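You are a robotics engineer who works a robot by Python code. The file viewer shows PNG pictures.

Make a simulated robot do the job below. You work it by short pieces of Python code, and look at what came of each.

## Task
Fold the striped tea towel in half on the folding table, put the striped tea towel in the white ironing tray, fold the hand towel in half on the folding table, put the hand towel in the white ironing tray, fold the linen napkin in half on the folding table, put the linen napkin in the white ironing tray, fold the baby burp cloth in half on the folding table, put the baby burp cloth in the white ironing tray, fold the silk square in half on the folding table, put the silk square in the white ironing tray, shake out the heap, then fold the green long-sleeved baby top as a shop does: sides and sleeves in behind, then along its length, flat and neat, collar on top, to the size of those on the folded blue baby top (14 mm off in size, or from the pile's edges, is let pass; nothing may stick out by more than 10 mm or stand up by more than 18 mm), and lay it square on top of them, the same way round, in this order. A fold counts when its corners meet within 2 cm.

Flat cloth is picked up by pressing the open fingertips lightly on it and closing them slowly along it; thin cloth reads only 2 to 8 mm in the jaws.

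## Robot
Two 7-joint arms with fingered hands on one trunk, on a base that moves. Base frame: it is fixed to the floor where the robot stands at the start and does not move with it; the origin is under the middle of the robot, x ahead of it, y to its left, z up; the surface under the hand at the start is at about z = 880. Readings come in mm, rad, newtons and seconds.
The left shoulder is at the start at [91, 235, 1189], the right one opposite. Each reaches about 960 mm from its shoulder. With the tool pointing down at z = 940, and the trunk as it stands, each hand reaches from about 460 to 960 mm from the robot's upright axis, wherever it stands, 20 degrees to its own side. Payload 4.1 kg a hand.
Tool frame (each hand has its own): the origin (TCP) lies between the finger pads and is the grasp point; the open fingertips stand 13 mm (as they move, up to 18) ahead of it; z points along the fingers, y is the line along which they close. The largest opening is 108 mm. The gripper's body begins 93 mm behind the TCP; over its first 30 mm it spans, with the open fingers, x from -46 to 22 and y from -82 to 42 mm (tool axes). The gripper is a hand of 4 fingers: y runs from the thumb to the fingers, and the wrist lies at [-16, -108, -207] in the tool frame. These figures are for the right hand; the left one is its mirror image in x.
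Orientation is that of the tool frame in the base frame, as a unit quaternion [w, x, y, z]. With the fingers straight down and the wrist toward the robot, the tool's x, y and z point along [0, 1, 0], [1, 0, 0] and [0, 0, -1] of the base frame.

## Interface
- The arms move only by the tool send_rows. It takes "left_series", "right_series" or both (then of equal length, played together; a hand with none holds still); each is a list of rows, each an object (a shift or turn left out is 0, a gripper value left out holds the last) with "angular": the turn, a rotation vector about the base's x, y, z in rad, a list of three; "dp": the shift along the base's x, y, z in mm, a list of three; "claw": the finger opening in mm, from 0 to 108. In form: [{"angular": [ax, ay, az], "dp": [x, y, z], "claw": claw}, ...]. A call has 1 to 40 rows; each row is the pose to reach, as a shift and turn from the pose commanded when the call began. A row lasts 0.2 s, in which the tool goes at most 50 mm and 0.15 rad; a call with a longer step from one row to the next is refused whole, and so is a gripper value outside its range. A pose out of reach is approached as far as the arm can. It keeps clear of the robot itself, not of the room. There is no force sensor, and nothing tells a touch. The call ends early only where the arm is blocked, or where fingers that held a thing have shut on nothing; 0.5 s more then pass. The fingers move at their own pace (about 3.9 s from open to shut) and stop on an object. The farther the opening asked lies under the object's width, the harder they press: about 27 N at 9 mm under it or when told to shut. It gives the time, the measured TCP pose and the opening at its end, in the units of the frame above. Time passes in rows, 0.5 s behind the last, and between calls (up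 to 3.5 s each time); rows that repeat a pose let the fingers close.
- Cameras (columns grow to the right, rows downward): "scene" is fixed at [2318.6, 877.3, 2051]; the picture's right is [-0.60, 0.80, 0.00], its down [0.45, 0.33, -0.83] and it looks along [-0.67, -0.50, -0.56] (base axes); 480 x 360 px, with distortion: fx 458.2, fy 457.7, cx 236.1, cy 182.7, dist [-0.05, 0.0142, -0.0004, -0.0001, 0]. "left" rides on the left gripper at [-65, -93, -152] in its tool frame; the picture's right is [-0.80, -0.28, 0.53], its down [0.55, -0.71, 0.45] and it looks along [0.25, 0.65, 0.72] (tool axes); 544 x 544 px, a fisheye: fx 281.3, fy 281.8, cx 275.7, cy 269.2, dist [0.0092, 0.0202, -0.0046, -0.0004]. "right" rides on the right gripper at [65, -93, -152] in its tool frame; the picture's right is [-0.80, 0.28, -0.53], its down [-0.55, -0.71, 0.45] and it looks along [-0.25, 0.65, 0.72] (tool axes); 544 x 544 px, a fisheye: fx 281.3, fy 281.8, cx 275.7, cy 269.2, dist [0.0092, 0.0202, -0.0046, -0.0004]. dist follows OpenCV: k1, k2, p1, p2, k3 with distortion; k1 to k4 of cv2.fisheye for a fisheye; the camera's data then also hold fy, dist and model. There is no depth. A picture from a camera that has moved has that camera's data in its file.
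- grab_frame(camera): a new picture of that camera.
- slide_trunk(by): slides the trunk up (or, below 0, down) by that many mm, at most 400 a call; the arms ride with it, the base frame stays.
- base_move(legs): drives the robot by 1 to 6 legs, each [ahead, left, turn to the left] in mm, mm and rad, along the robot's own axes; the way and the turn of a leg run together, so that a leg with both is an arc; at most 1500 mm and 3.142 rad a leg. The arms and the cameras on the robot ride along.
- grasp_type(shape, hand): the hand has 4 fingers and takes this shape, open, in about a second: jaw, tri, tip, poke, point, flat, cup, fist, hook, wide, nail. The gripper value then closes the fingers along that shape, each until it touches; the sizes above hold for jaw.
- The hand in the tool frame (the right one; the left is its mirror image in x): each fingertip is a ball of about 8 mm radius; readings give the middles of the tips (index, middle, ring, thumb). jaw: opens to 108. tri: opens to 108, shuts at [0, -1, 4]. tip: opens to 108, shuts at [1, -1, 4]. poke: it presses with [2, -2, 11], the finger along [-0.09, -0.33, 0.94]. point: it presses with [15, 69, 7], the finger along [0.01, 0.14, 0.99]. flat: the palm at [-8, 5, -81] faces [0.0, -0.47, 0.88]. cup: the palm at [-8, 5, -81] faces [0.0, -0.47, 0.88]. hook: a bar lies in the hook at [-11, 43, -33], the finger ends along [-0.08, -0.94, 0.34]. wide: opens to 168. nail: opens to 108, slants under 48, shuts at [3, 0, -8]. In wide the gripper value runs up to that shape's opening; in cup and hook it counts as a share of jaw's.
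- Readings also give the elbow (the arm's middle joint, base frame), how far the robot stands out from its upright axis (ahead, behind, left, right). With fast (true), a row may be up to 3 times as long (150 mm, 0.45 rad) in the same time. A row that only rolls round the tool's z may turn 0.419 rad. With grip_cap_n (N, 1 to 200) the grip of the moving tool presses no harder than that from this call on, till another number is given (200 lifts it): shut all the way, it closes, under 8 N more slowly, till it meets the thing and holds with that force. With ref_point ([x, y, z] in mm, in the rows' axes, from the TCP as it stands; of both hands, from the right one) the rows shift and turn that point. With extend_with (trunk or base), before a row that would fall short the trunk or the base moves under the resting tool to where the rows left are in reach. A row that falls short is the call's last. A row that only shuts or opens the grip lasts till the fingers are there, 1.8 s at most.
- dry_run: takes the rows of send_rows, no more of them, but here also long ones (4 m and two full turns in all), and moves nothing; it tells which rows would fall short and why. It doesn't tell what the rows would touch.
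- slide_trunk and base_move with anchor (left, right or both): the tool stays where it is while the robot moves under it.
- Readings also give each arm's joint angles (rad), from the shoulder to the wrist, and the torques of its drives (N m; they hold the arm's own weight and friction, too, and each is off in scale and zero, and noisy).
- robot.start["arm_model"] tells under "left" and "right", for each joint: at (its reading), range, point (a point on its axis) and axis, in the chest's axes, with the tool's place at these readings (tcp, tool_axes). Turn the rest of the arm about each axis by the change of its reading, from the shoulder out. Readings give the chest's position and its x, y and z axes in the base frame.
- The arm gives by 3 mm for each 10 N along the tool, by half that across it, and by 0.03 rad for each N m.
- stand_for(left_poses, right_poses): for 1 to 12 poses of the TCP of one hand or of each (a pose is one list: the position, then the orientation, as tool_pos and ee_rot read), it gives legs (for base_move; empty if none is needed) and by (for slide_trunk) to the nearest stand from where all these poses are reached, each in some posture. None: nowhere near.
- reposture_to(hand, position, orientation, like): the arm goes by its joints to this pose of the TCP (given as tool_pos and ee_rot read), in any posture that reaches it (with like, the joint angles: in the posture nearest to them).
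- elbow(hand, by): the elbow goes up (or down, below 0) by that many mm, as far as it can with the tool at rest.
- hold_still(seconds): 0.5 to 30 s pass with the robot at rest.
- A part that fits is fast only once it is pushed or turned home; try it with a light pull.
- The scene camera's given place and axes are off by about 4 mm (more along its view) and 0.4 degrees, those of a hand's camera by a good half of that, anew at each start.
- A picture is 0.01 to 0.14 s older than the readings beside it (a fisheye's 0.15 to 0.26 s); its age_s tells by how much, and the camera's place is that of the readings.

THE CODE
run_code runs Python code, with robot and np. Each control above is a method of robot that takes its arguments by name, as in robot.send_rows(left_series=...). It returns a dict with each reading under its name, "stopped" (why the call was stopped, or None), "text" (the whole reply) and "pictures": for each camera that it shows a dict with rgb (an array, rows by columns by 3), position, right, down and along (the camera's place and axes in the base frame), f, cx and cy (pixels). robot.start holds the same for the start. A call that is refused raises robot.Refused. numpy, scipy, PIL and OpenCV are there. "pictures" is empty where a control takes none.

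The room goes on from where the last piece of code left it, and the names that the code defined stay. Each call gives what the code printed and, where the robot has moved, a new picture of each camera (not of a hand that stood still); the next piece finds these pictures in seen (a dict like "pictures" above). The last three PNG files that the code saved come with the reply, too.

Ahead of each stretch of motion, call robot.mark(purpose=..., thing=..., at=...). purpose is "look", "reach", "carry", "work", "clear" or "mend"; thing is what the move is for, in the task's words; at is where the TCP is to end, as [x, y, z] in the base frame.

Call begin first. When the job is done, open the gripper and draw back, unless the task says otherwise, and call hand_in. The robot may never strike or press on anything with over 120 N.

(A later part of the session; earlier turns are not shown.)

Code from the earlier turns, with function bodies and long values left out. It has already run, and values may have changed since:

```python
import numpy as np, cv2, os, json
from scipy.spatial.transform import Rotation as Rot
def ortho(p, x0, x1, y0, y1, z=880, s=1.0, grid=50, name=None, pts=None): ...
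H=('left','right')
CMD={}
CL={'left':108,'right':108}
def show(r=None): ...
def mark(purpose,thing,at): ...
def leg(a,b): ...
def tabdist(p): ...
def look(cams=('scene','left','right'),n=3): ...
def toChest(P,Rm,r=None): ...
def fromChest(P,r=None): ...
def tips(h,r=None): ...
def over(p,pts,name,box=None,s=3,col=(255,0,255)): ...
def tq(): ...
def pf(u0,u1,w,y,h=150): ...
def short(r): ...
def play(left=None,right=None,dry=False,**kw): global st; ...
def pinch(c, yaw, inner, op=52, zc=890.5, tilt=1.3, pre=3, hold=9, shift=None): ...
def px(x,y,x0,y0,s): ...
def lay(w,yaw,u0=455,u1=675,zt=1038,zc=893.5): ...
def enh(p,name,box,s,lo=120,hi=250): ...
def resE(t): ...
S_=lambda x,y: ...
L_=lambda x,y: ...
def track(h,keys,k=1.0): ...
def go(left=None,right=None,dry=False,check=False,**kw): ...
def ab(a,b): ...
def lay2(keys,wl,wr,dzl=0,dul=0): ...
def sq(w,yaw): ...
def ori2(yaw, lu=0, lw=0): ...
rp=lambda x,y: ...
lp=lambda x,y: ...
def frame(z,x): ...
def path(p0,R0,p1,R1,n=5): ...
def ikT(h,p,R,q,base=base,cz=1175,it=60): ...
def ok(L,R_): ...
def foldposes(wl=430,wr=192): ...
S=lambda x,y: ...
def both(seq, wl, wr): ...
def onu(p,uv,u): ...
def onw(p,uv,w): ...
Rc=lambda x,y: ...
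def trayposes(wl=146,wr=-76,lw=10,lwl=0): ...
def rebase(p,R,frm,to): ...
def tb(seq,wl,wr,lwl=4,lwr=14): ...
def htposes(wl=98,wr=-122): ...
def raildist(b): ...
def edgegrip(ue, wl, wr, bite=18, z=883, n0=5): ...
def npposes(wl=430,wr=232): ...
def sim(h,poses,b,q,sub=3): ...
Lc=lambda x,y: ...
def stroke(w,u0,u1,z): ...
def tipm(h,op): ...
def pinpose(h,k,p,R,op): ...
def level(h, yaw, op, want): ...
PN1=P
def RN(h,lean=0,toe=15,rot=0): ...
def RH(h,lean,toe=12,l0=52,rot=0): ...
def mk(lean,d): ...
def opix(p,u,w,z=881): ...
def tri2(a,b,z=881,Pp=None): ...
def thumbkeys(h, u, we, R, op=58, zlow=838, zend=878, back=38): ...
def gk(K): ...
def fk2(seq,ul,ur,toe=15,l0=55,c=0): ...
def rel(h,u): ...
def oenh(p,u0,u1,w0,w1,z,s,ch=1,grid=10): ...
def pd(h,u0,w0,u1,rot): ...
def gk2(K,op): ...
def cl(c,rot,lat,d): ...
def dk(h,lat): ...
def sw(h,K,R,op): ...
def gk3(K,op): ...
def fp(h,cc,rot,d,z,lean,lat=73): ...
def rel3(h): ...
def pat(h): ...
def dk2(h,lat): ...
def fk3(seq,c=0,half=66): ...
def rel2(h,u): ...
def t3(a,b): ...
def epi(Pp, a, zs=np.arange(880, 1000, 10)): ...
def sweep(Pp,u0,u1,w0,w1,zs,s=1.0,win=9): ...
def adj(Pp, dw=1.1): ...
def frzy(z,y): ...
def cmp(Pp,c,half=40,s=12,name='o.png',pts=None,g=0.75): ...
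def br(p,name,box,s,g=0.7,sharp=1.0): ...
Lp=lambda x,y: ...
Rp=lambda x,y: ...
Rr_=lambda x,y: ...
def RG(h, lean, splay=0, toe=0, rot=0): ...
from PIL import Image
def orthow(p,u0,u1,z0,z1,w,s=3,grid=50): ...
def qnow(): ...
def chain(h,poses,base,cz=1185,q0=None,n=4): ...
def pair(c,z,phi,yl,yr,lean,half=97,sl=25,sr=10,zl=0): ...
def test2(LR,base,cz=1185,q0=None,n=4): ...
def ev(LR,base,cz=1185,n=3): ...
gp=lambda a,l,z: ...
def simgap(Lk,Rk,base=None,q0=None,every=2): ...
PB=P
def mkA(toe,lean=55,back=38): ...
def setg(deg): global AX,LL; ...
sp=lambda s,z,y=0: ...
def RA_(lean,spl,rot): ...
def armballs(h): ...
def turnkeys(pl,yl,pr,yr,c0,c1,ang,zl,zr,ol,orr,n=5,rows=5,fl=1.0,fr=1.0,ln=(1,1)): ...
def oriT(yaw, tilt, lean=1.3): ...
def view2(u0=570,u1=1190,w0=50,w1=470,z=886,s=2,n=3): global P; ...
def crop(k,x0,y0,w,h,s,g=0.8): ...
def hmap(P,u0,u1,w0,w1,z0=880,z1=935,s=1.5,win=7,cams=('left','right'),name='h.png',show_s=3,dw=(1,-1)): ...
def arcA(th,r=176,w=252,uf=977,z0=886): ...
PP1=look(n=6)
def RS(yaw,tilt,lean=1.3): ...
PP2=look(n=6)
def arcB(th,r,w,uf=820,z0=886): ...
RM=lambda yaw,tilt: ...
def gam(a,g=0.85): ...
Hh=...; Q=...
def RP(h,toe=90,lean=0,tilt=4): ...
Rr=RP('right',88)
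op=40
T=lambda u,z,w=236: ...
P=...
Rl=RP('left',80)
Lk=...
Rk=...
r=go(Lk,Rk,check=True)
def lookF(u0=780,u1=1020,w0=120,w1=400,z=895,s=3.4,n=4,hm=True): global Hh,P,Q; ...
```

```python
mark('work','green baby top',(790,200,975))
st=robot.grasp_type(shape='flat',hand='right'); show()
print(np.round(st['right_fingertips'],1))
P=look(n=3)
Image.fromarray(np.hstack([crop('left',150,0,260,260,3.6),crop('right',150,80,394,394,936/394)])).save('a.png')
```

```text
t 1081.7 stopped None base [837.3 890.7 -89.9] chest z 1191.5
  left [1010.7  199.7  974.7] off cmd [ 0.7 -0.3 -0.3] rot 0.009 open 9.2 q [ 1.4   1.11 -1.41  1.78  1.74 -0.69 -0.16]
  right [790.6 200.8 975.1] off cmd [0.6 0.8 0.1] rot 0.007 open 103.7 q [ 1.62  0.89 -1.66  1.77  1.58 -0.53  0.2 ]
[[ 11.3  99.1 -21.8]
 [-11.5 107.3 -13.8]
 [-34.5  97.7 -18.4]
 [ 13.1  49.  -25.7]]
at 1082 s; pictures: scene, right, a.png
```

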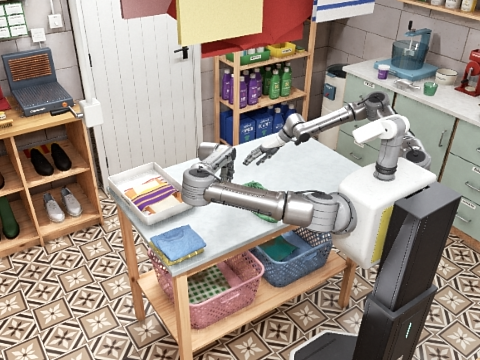

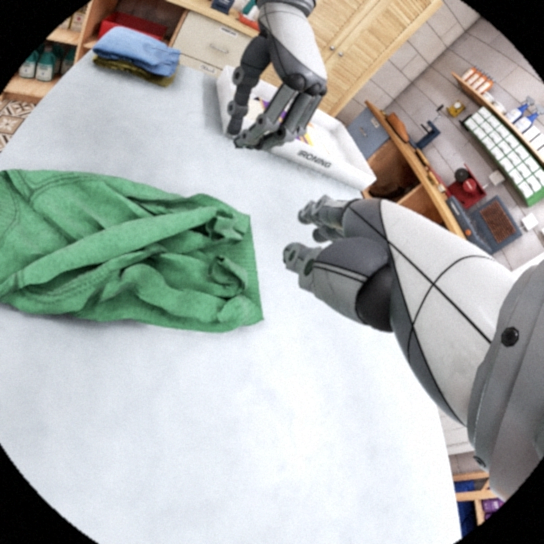

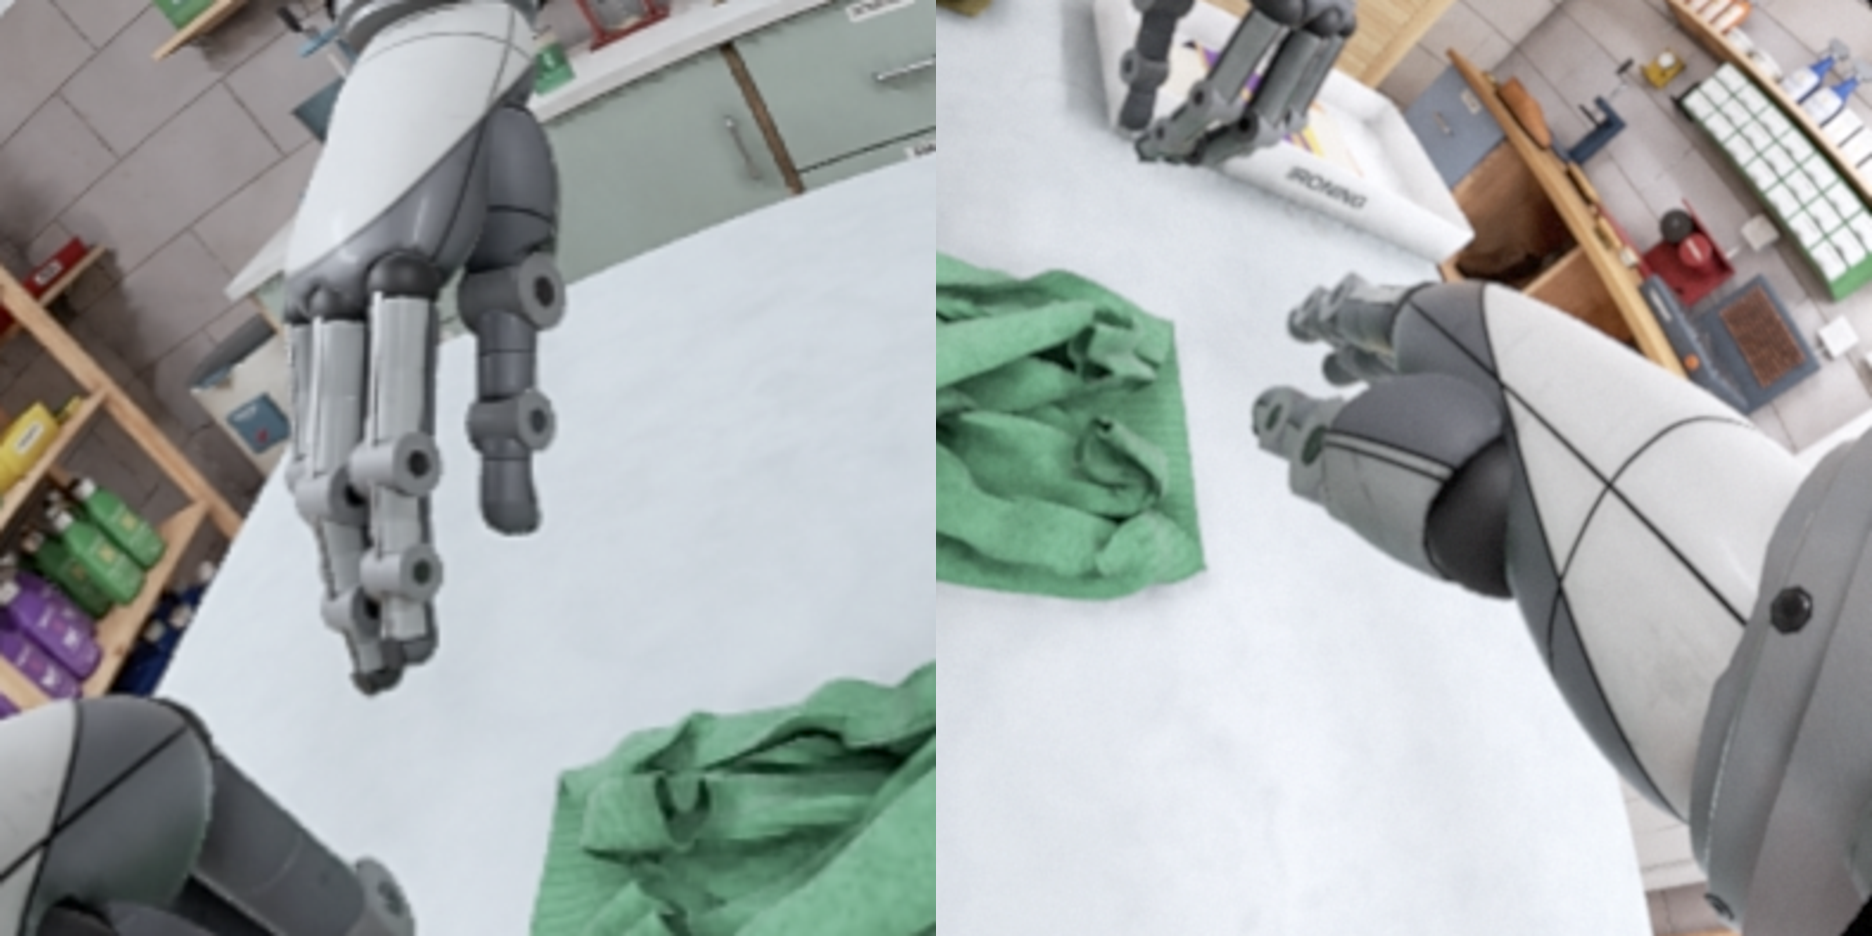

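```python
FT=np.array(st['right_fingertips'],float)
def flatpose(h,u,w,zb,toe=20,lean=9,ft=None):
    R=RN(h,lean,toe); f=(FT if ft is None else ft).copy()
    if h=='left': f[:,0]*=-1
    return np.array([u,w,zb+8])-R@f[1],R
def pats(h,pts,up=34,toe=20,lean=9,first=6,c=None):
    K=[]
    for i,p in enumerate(pts):
        u,w,zb=p[:3]; t=p[3] if len(p)>3 else toe
        a,R=flatpose(h,u,w,zb,t,lean)
        K+=[(first if i==0 else 2,a+[0,0,up],R,c),(3,a,None,c),(1,None,None,c),(2,a+[0,0,up-4],None,c)]
    return K
CL['right']=103.7
Rk=pats('right',[(868,170,886),(932,170,886),(925,225,887),(895,275,887)],up=42,first=7)
Rk+=[(6,(770,300,1010),RN('right',3,60),None)]
Lk=[(7,(1050,290,1015),RN('left',3,60),8)]
print(ok(Lk,Rk),simgap(Lk,Rk))
a,R=flatpose('right',868,170,886); print((FT@R.T+a).round(0))
```

```text
OK ('err', 0, 'mg', np.float64(0.19), 'min gap', 84, 'lowest elbow', 1076)
[[886. 187. 901.]
 [868. 170. 894.]
 [843. 172. 897.]
 [871. 234. 897.]]
at 1082 s; pictures: scene
```

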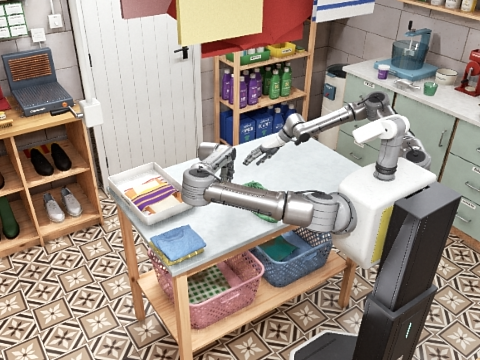

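```python
CL['right']=108
mark('work','green baby top',flatpose('right',895,275,887)[0])
r=go(Lk,Rk,check=True)
if r:
    print(np.round(st['right_fingertips'],1))
    lookF(w0=120,w1=470,s=2.75)
    Image.fromarray(np.hstack([crop('left',240,120,300,300,3.2),crop('right',4,120,300,300,3.2)])).save('a.png')
```

```text
t 1092.7 stopped None base [837.3 890.7 -89.9] chest z 1195.0
  left [1051.2  289.8 1014.7] off cmd [ 1.2 -0.2 -0.3] rot 0.009 open 9.2 q [ 1.41  1.38 -1.4   2.1   1.72 -0.68 -0.05]
  right [ 769.9  300.5 1010.2] off cmd [-0.1  0.5  0.2] rot 0.003 open 0.0 q [ 1.68  1.09 -1.74  2.16  1.26 -0.52  0.57]
[[ 12.8 103.5 -26.7]
 [-11.  114.7 -20.8]
 [-35.4 105.8 -25.8]
 [ 13.8  54.5 -28.9]]
at 1093 s; pictures: scene, right, left, o.png, h.png, a.png
```

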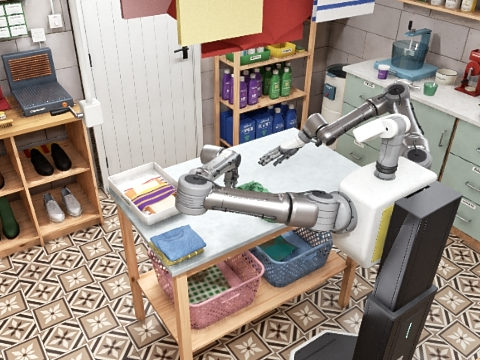

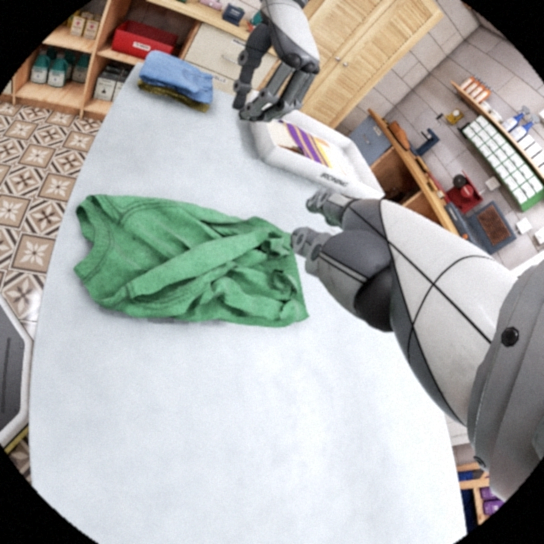

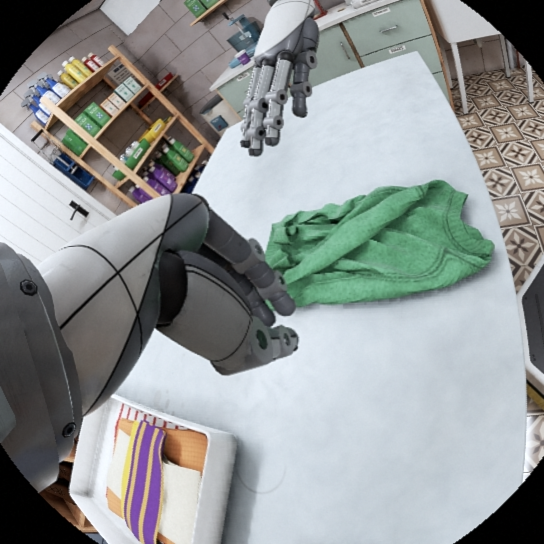

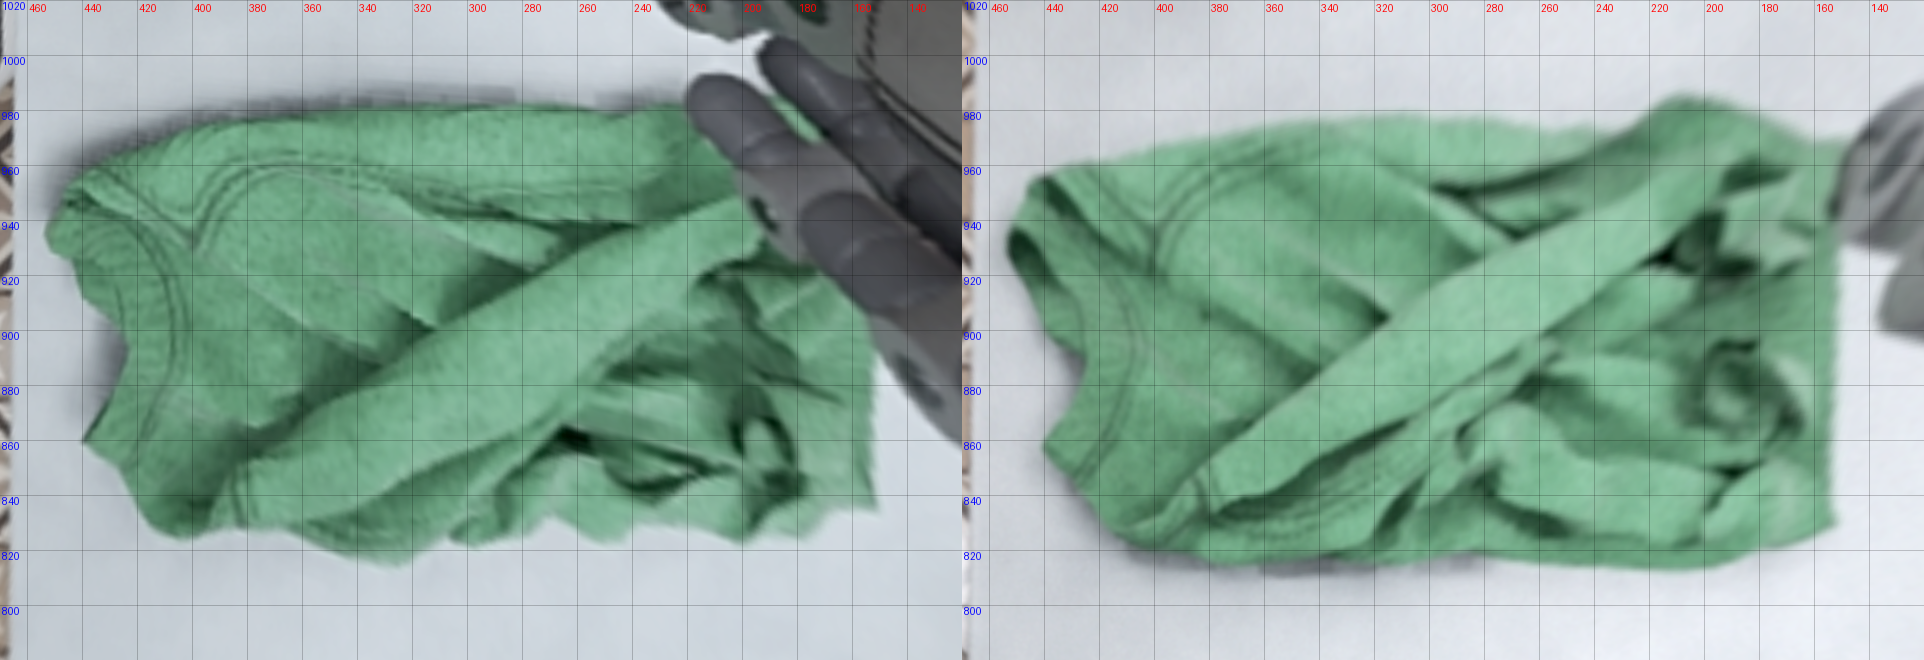

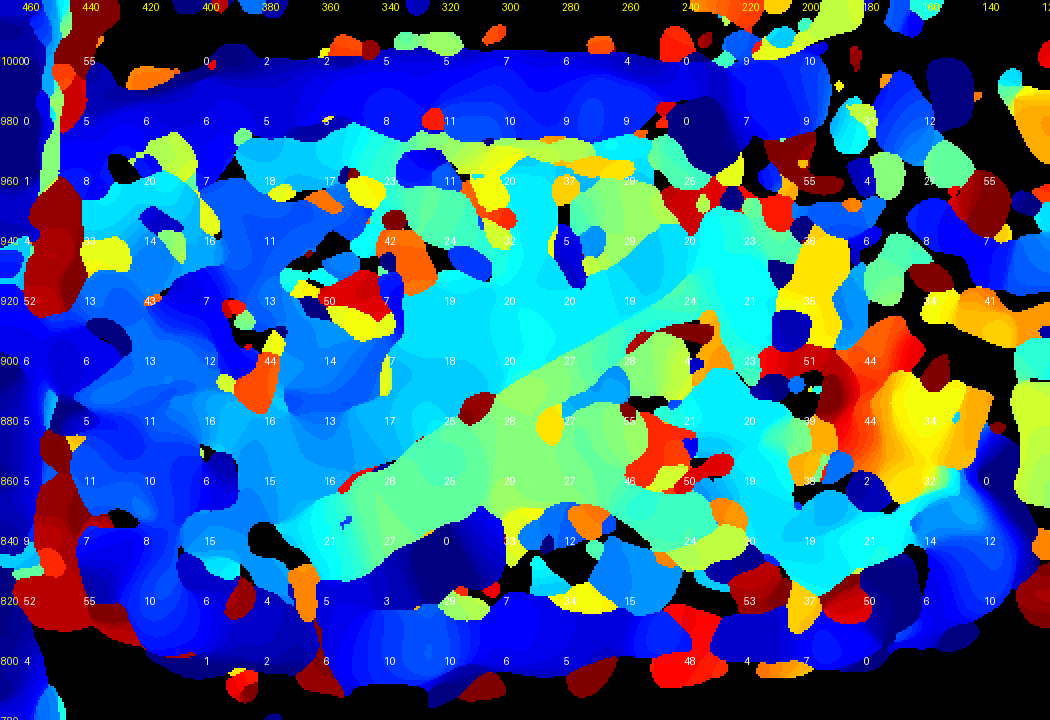

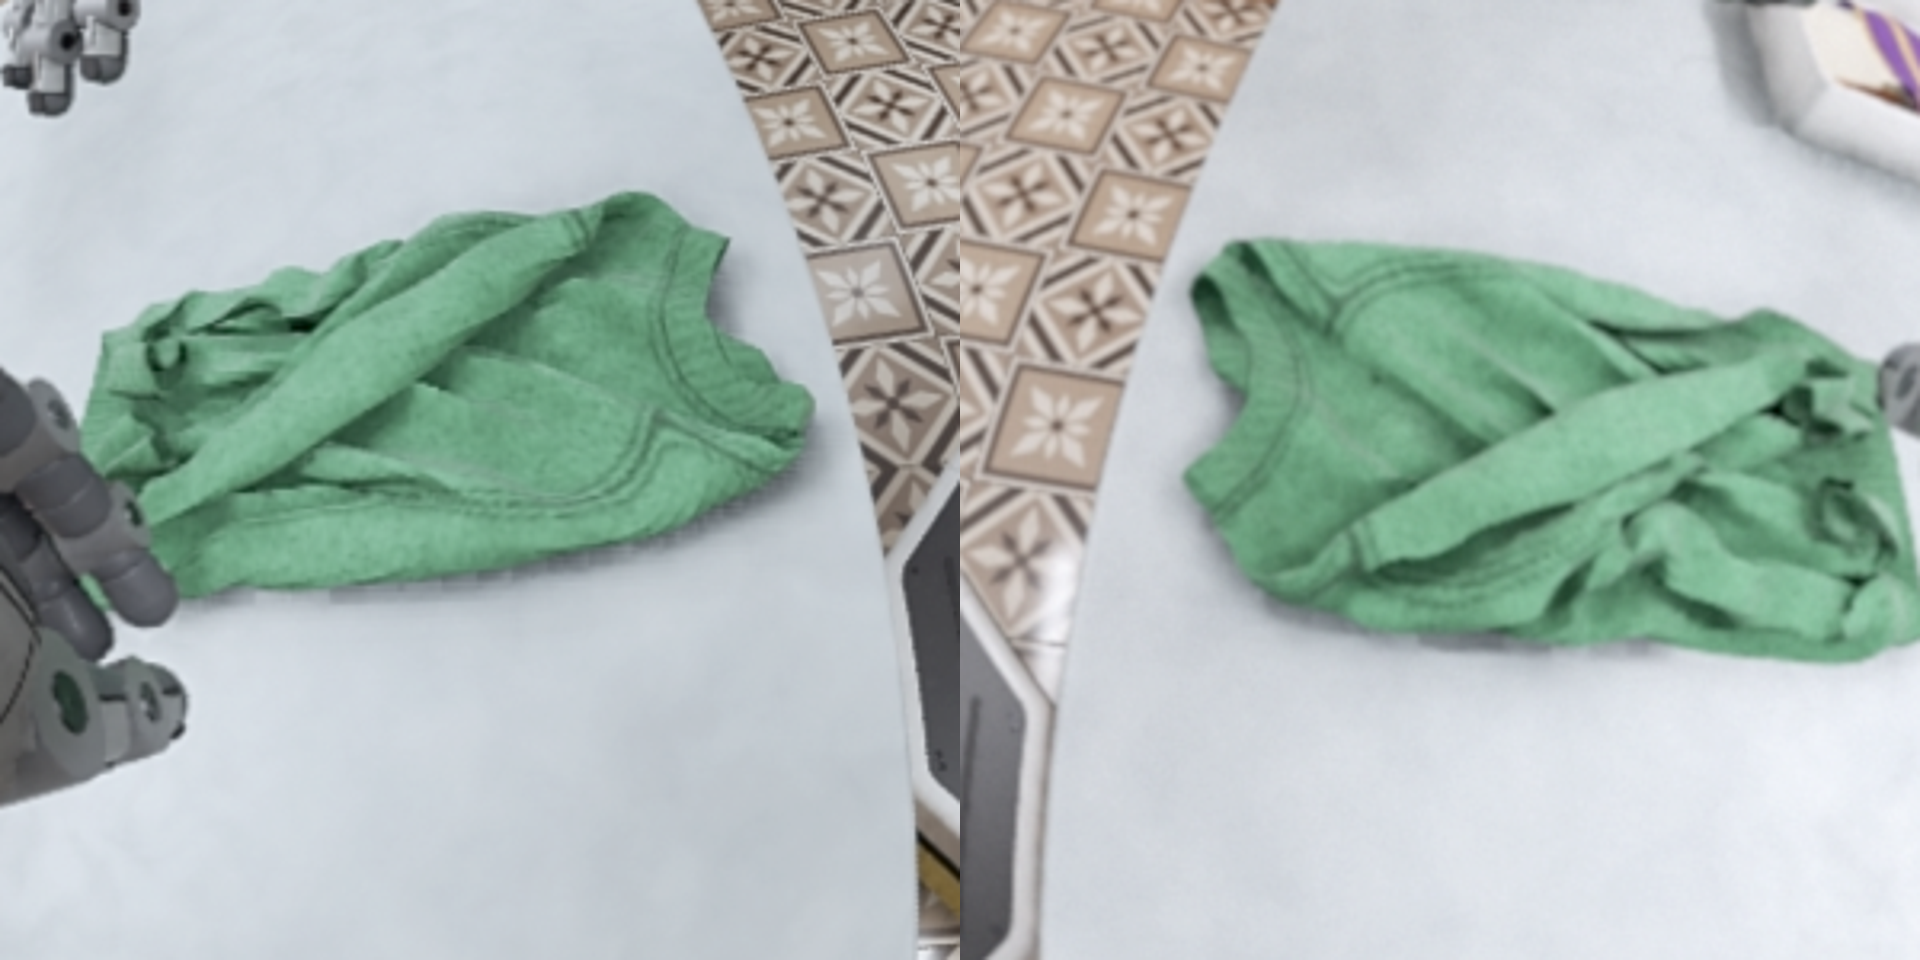

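```python
FT=np.array(st['right_fingertips'],float)
Rk=pats('right',[(868,165,882.5),(930,168,882.5),(940,262,884),(888,268,884),(845,305,884)],up=44,first=8,lean=7)
Rk+=[(6,(770,300,1010),RN('right',3,60),None)]
print(ok(None,Rk),simgap(None,Rk))
mark('work','green baby top',flatpose('right',845,305,884,20,7)[0])
r=go(None,Rk,check=True)
if r:
    lookF(w0=120,w1=470,s=2.75)
    Image.fromarray(np.hstack([crop('left',240,120,300,300,3.2),crop('right',34,120,300,300,3.2)])).save('a.png')
```

```text
OK ('err', 0, 'mg', np.float64(0.06), 'min gap', 91, 'lowest elbow', 1077)
t 1105.3 stopped None base [837.3 890.7 -89.9] chest z 1195.1
  left [1051.3  289.8 1014.8] off cmd [ 1.3 -0.2 -0.2] rot 0.009 open 9.2 q [ 1.41  1.38 -1.4   2.1   1.71 -0.68 -0.05]
  right [ 770.   299.8 1010.3] off cmd [-0.  -0.2  0.3] rot 0.002 open 103.7 q [ 1.74  1.08 -1.81  2.15  1.26 -0.47  0.59]
at 1105 s; pictures: scene, right, o.png, h.png, a.png
```

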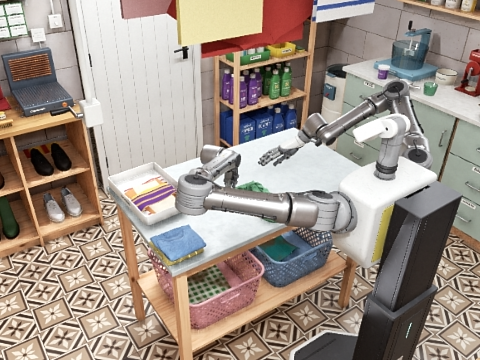

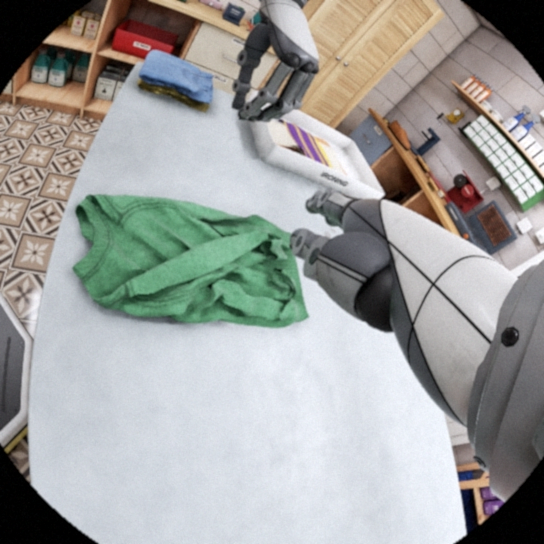

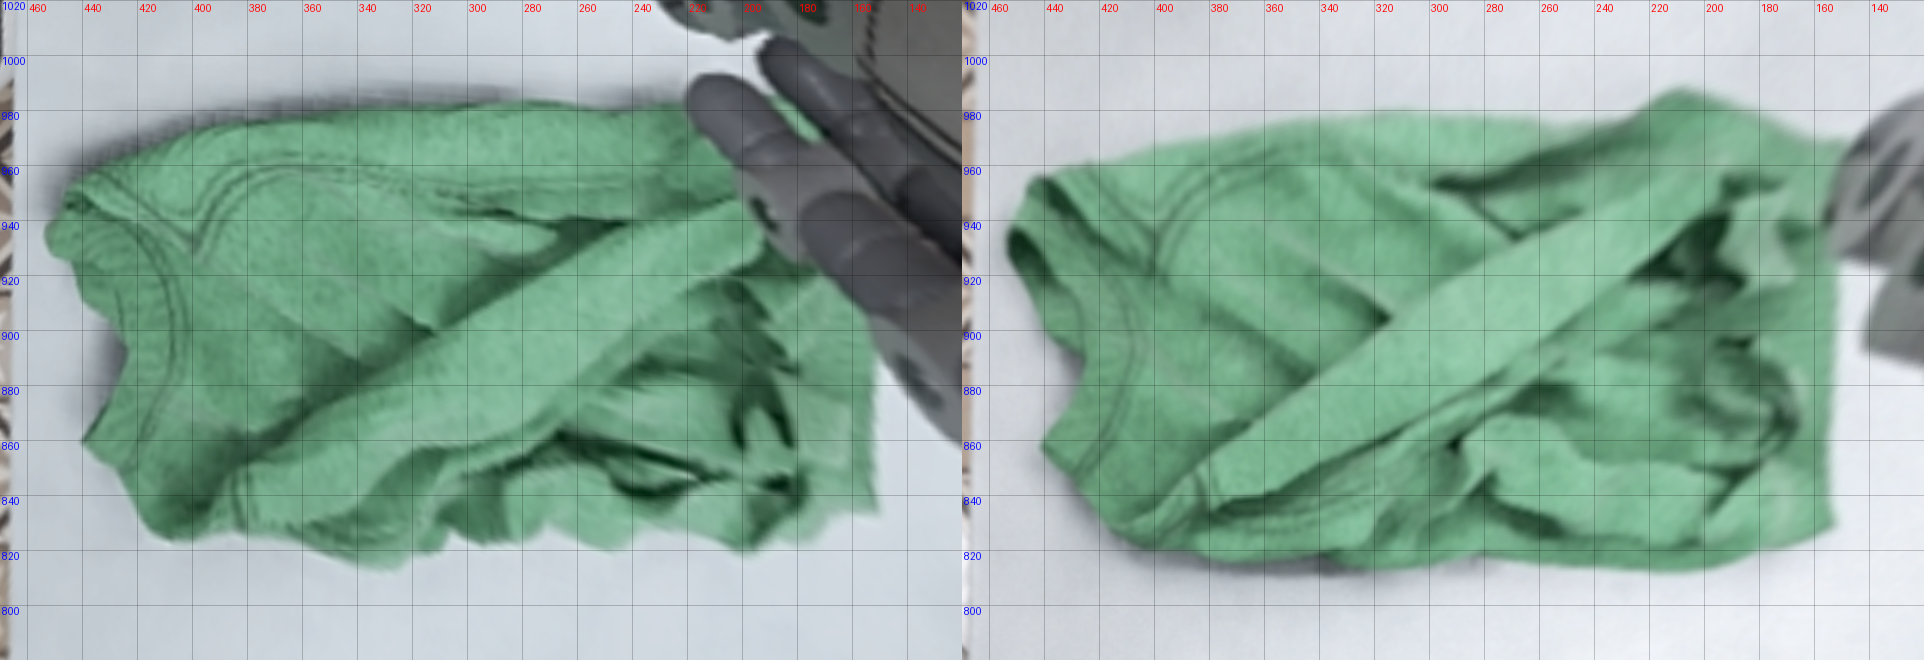

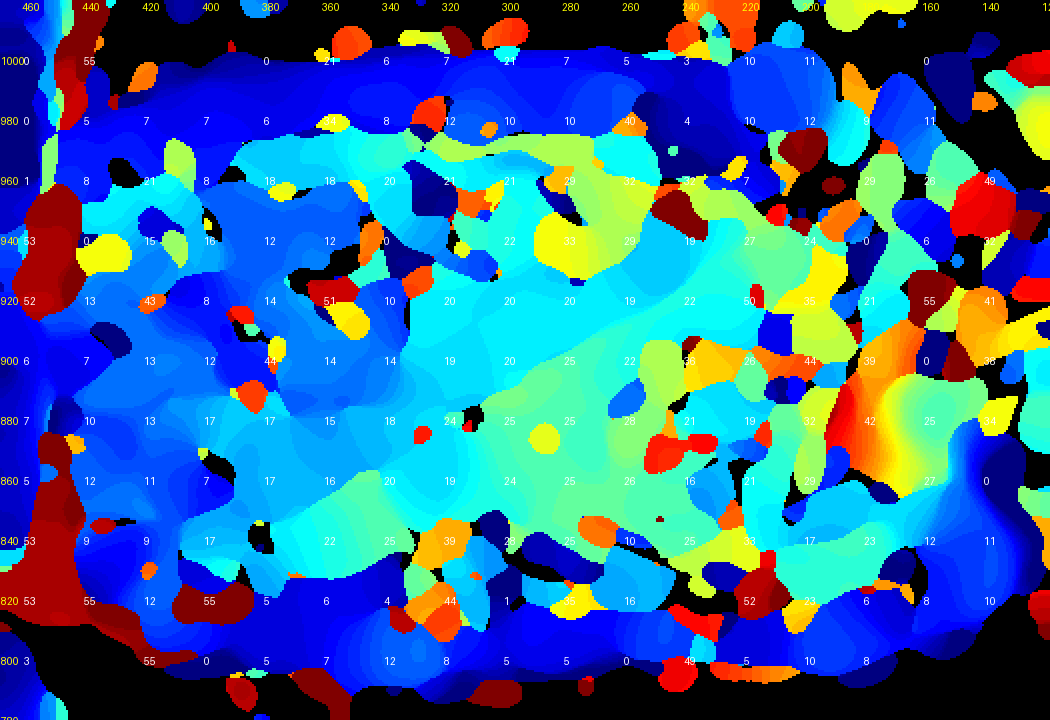

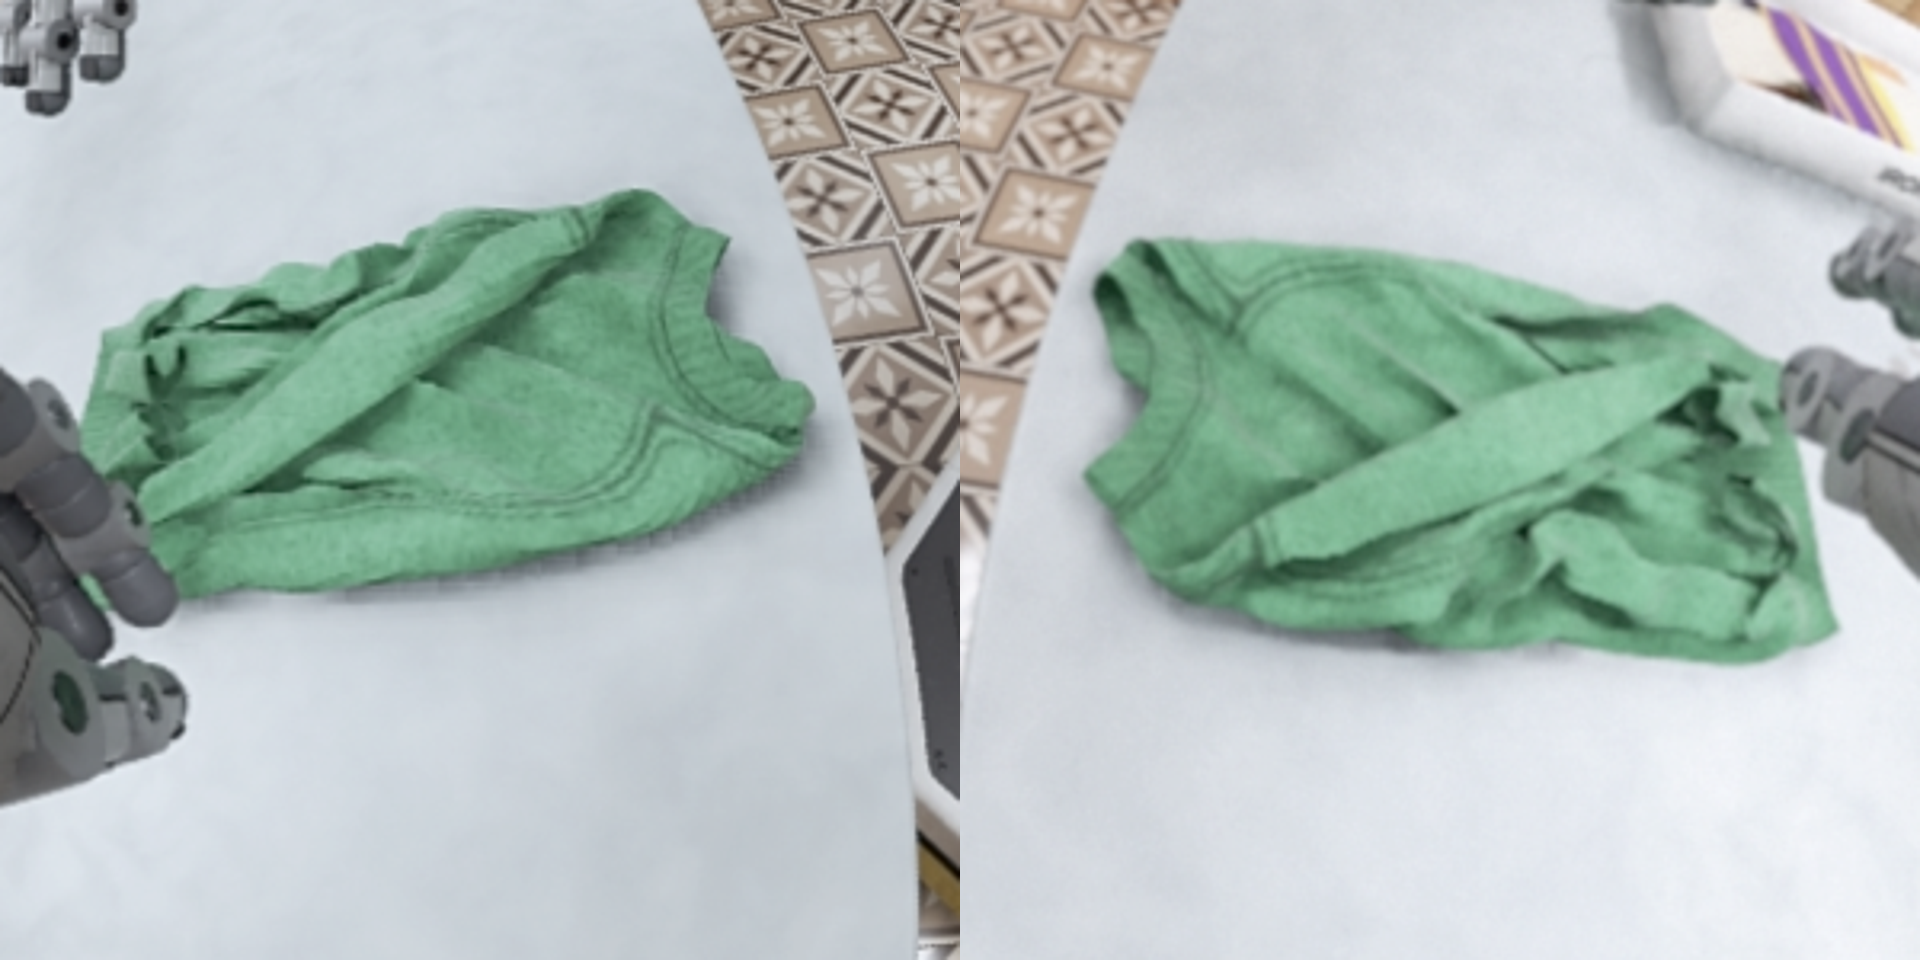

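```python
PS3=P
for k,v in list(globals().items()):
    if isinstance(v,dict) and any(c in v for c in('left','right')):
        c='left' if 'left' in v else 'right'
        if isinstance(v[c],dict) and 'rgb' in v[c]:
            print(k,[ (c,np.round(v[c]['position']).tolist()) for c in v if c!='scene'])
Image.fromarray(gam(np.hstack([ortho(P[k],810,990,360,480,888,8,grid=20) for k in('left','right')]))).save('a.png')
```

```text
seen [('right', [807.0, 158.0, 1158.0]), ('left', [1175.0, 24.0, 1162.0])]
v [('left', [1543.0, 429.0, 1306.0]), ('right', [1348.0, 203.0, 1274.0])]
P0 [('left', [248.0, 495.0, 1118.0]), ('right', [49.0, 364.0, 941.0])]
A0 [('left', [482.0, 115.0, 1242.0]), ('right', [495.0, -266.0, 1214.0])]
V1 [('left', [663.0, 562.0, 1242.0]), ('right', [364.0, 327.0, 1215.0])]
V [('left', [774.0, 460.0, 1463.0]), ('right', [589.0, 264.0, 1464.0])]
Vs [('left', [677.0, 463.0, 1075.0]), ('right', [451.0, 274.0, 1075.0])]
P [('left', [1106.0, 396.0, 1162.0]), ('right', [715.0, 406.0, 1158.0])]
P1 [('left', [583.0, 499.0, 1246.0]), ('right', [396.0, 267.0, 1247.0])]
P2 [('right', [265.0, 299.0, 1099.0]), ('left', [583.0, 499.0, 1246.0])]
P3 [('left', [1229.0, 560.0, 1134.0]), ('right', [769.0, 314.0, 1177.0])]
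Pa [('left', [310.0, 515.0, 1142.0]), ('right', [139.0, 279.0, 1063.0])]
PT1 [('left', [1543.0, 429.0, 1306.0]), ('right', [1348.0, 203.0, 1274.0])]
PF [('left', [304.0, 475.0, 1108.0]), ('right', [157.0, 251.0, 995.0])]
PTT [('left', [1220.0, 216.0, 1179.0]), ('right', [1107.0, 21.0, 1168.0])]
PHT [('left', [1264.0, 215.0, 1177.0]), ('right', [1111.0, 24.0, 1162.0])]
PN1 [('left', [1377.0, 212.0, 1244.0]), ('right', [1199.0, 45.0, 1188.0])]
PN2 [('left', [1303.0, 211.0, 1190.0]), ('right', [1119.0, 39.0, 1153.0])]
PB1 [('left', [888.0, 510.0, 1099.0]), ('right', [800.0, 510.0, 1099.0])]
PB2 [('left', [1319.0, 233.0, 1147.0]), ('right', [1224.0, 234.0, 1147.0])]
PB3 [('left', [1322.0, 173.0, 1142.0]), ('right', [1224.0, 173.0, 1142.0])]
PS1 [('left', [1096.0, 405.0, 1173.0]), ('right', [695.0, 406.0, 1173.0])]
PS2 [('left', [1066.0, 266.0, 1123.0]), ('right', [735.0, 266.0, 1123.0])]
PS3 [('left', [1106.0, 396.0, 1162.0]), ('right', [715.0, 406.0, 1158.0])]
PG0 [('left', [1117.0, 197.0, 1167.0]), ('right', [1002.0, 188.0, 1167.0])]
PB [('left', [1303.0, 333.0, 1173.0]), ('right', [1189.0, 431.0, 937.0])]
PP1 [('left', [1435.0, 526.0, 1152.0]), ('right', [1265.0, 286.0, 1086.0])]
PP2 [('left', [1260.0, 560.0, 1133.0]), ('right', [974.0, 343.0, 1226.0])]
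at 1105 s; pictures: a.png
```

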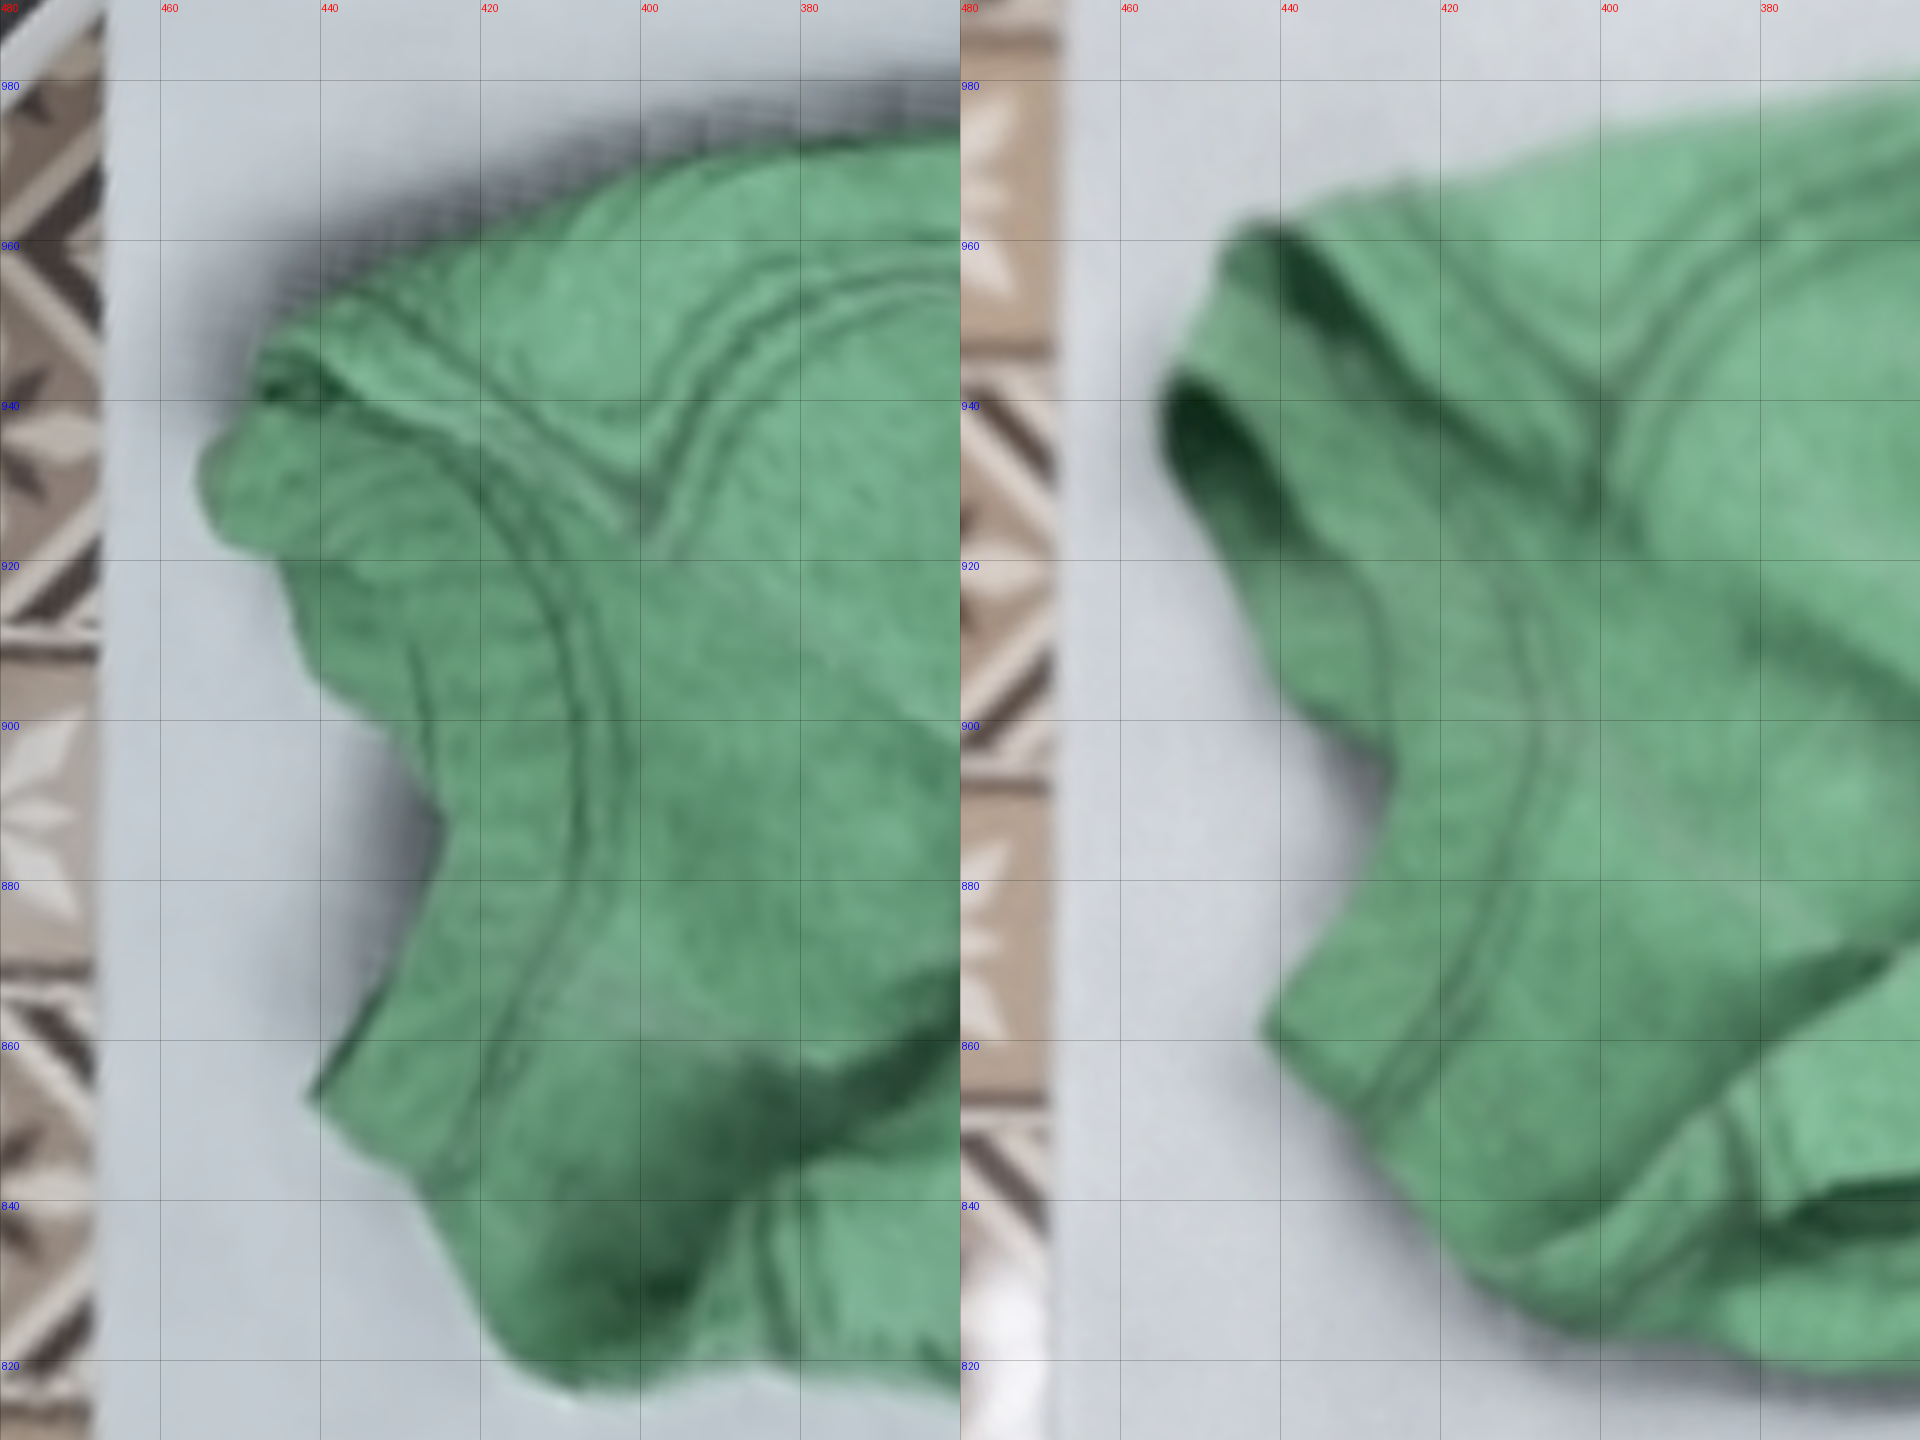

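```python
ims=[ortho(Pp[k],1230,1440,250,470,916,4.3,grid=20) for Pp,k in((PP1,'left'),(PB,'left'))]
Image.fromarray(gam(np.hstack(ims),1.0)).save('a.png')
ims=[ortho(Pp[k],1230,1440,250,470,916,4.3,grid=20) for Pp,k in((PP2,'left'),(PN1,'left'))]
Image.fromarray(gam(np.hstack(ims),1.0)).save('b.png')
```

```text
at 1105 s; pictures: a.png, b.png
```

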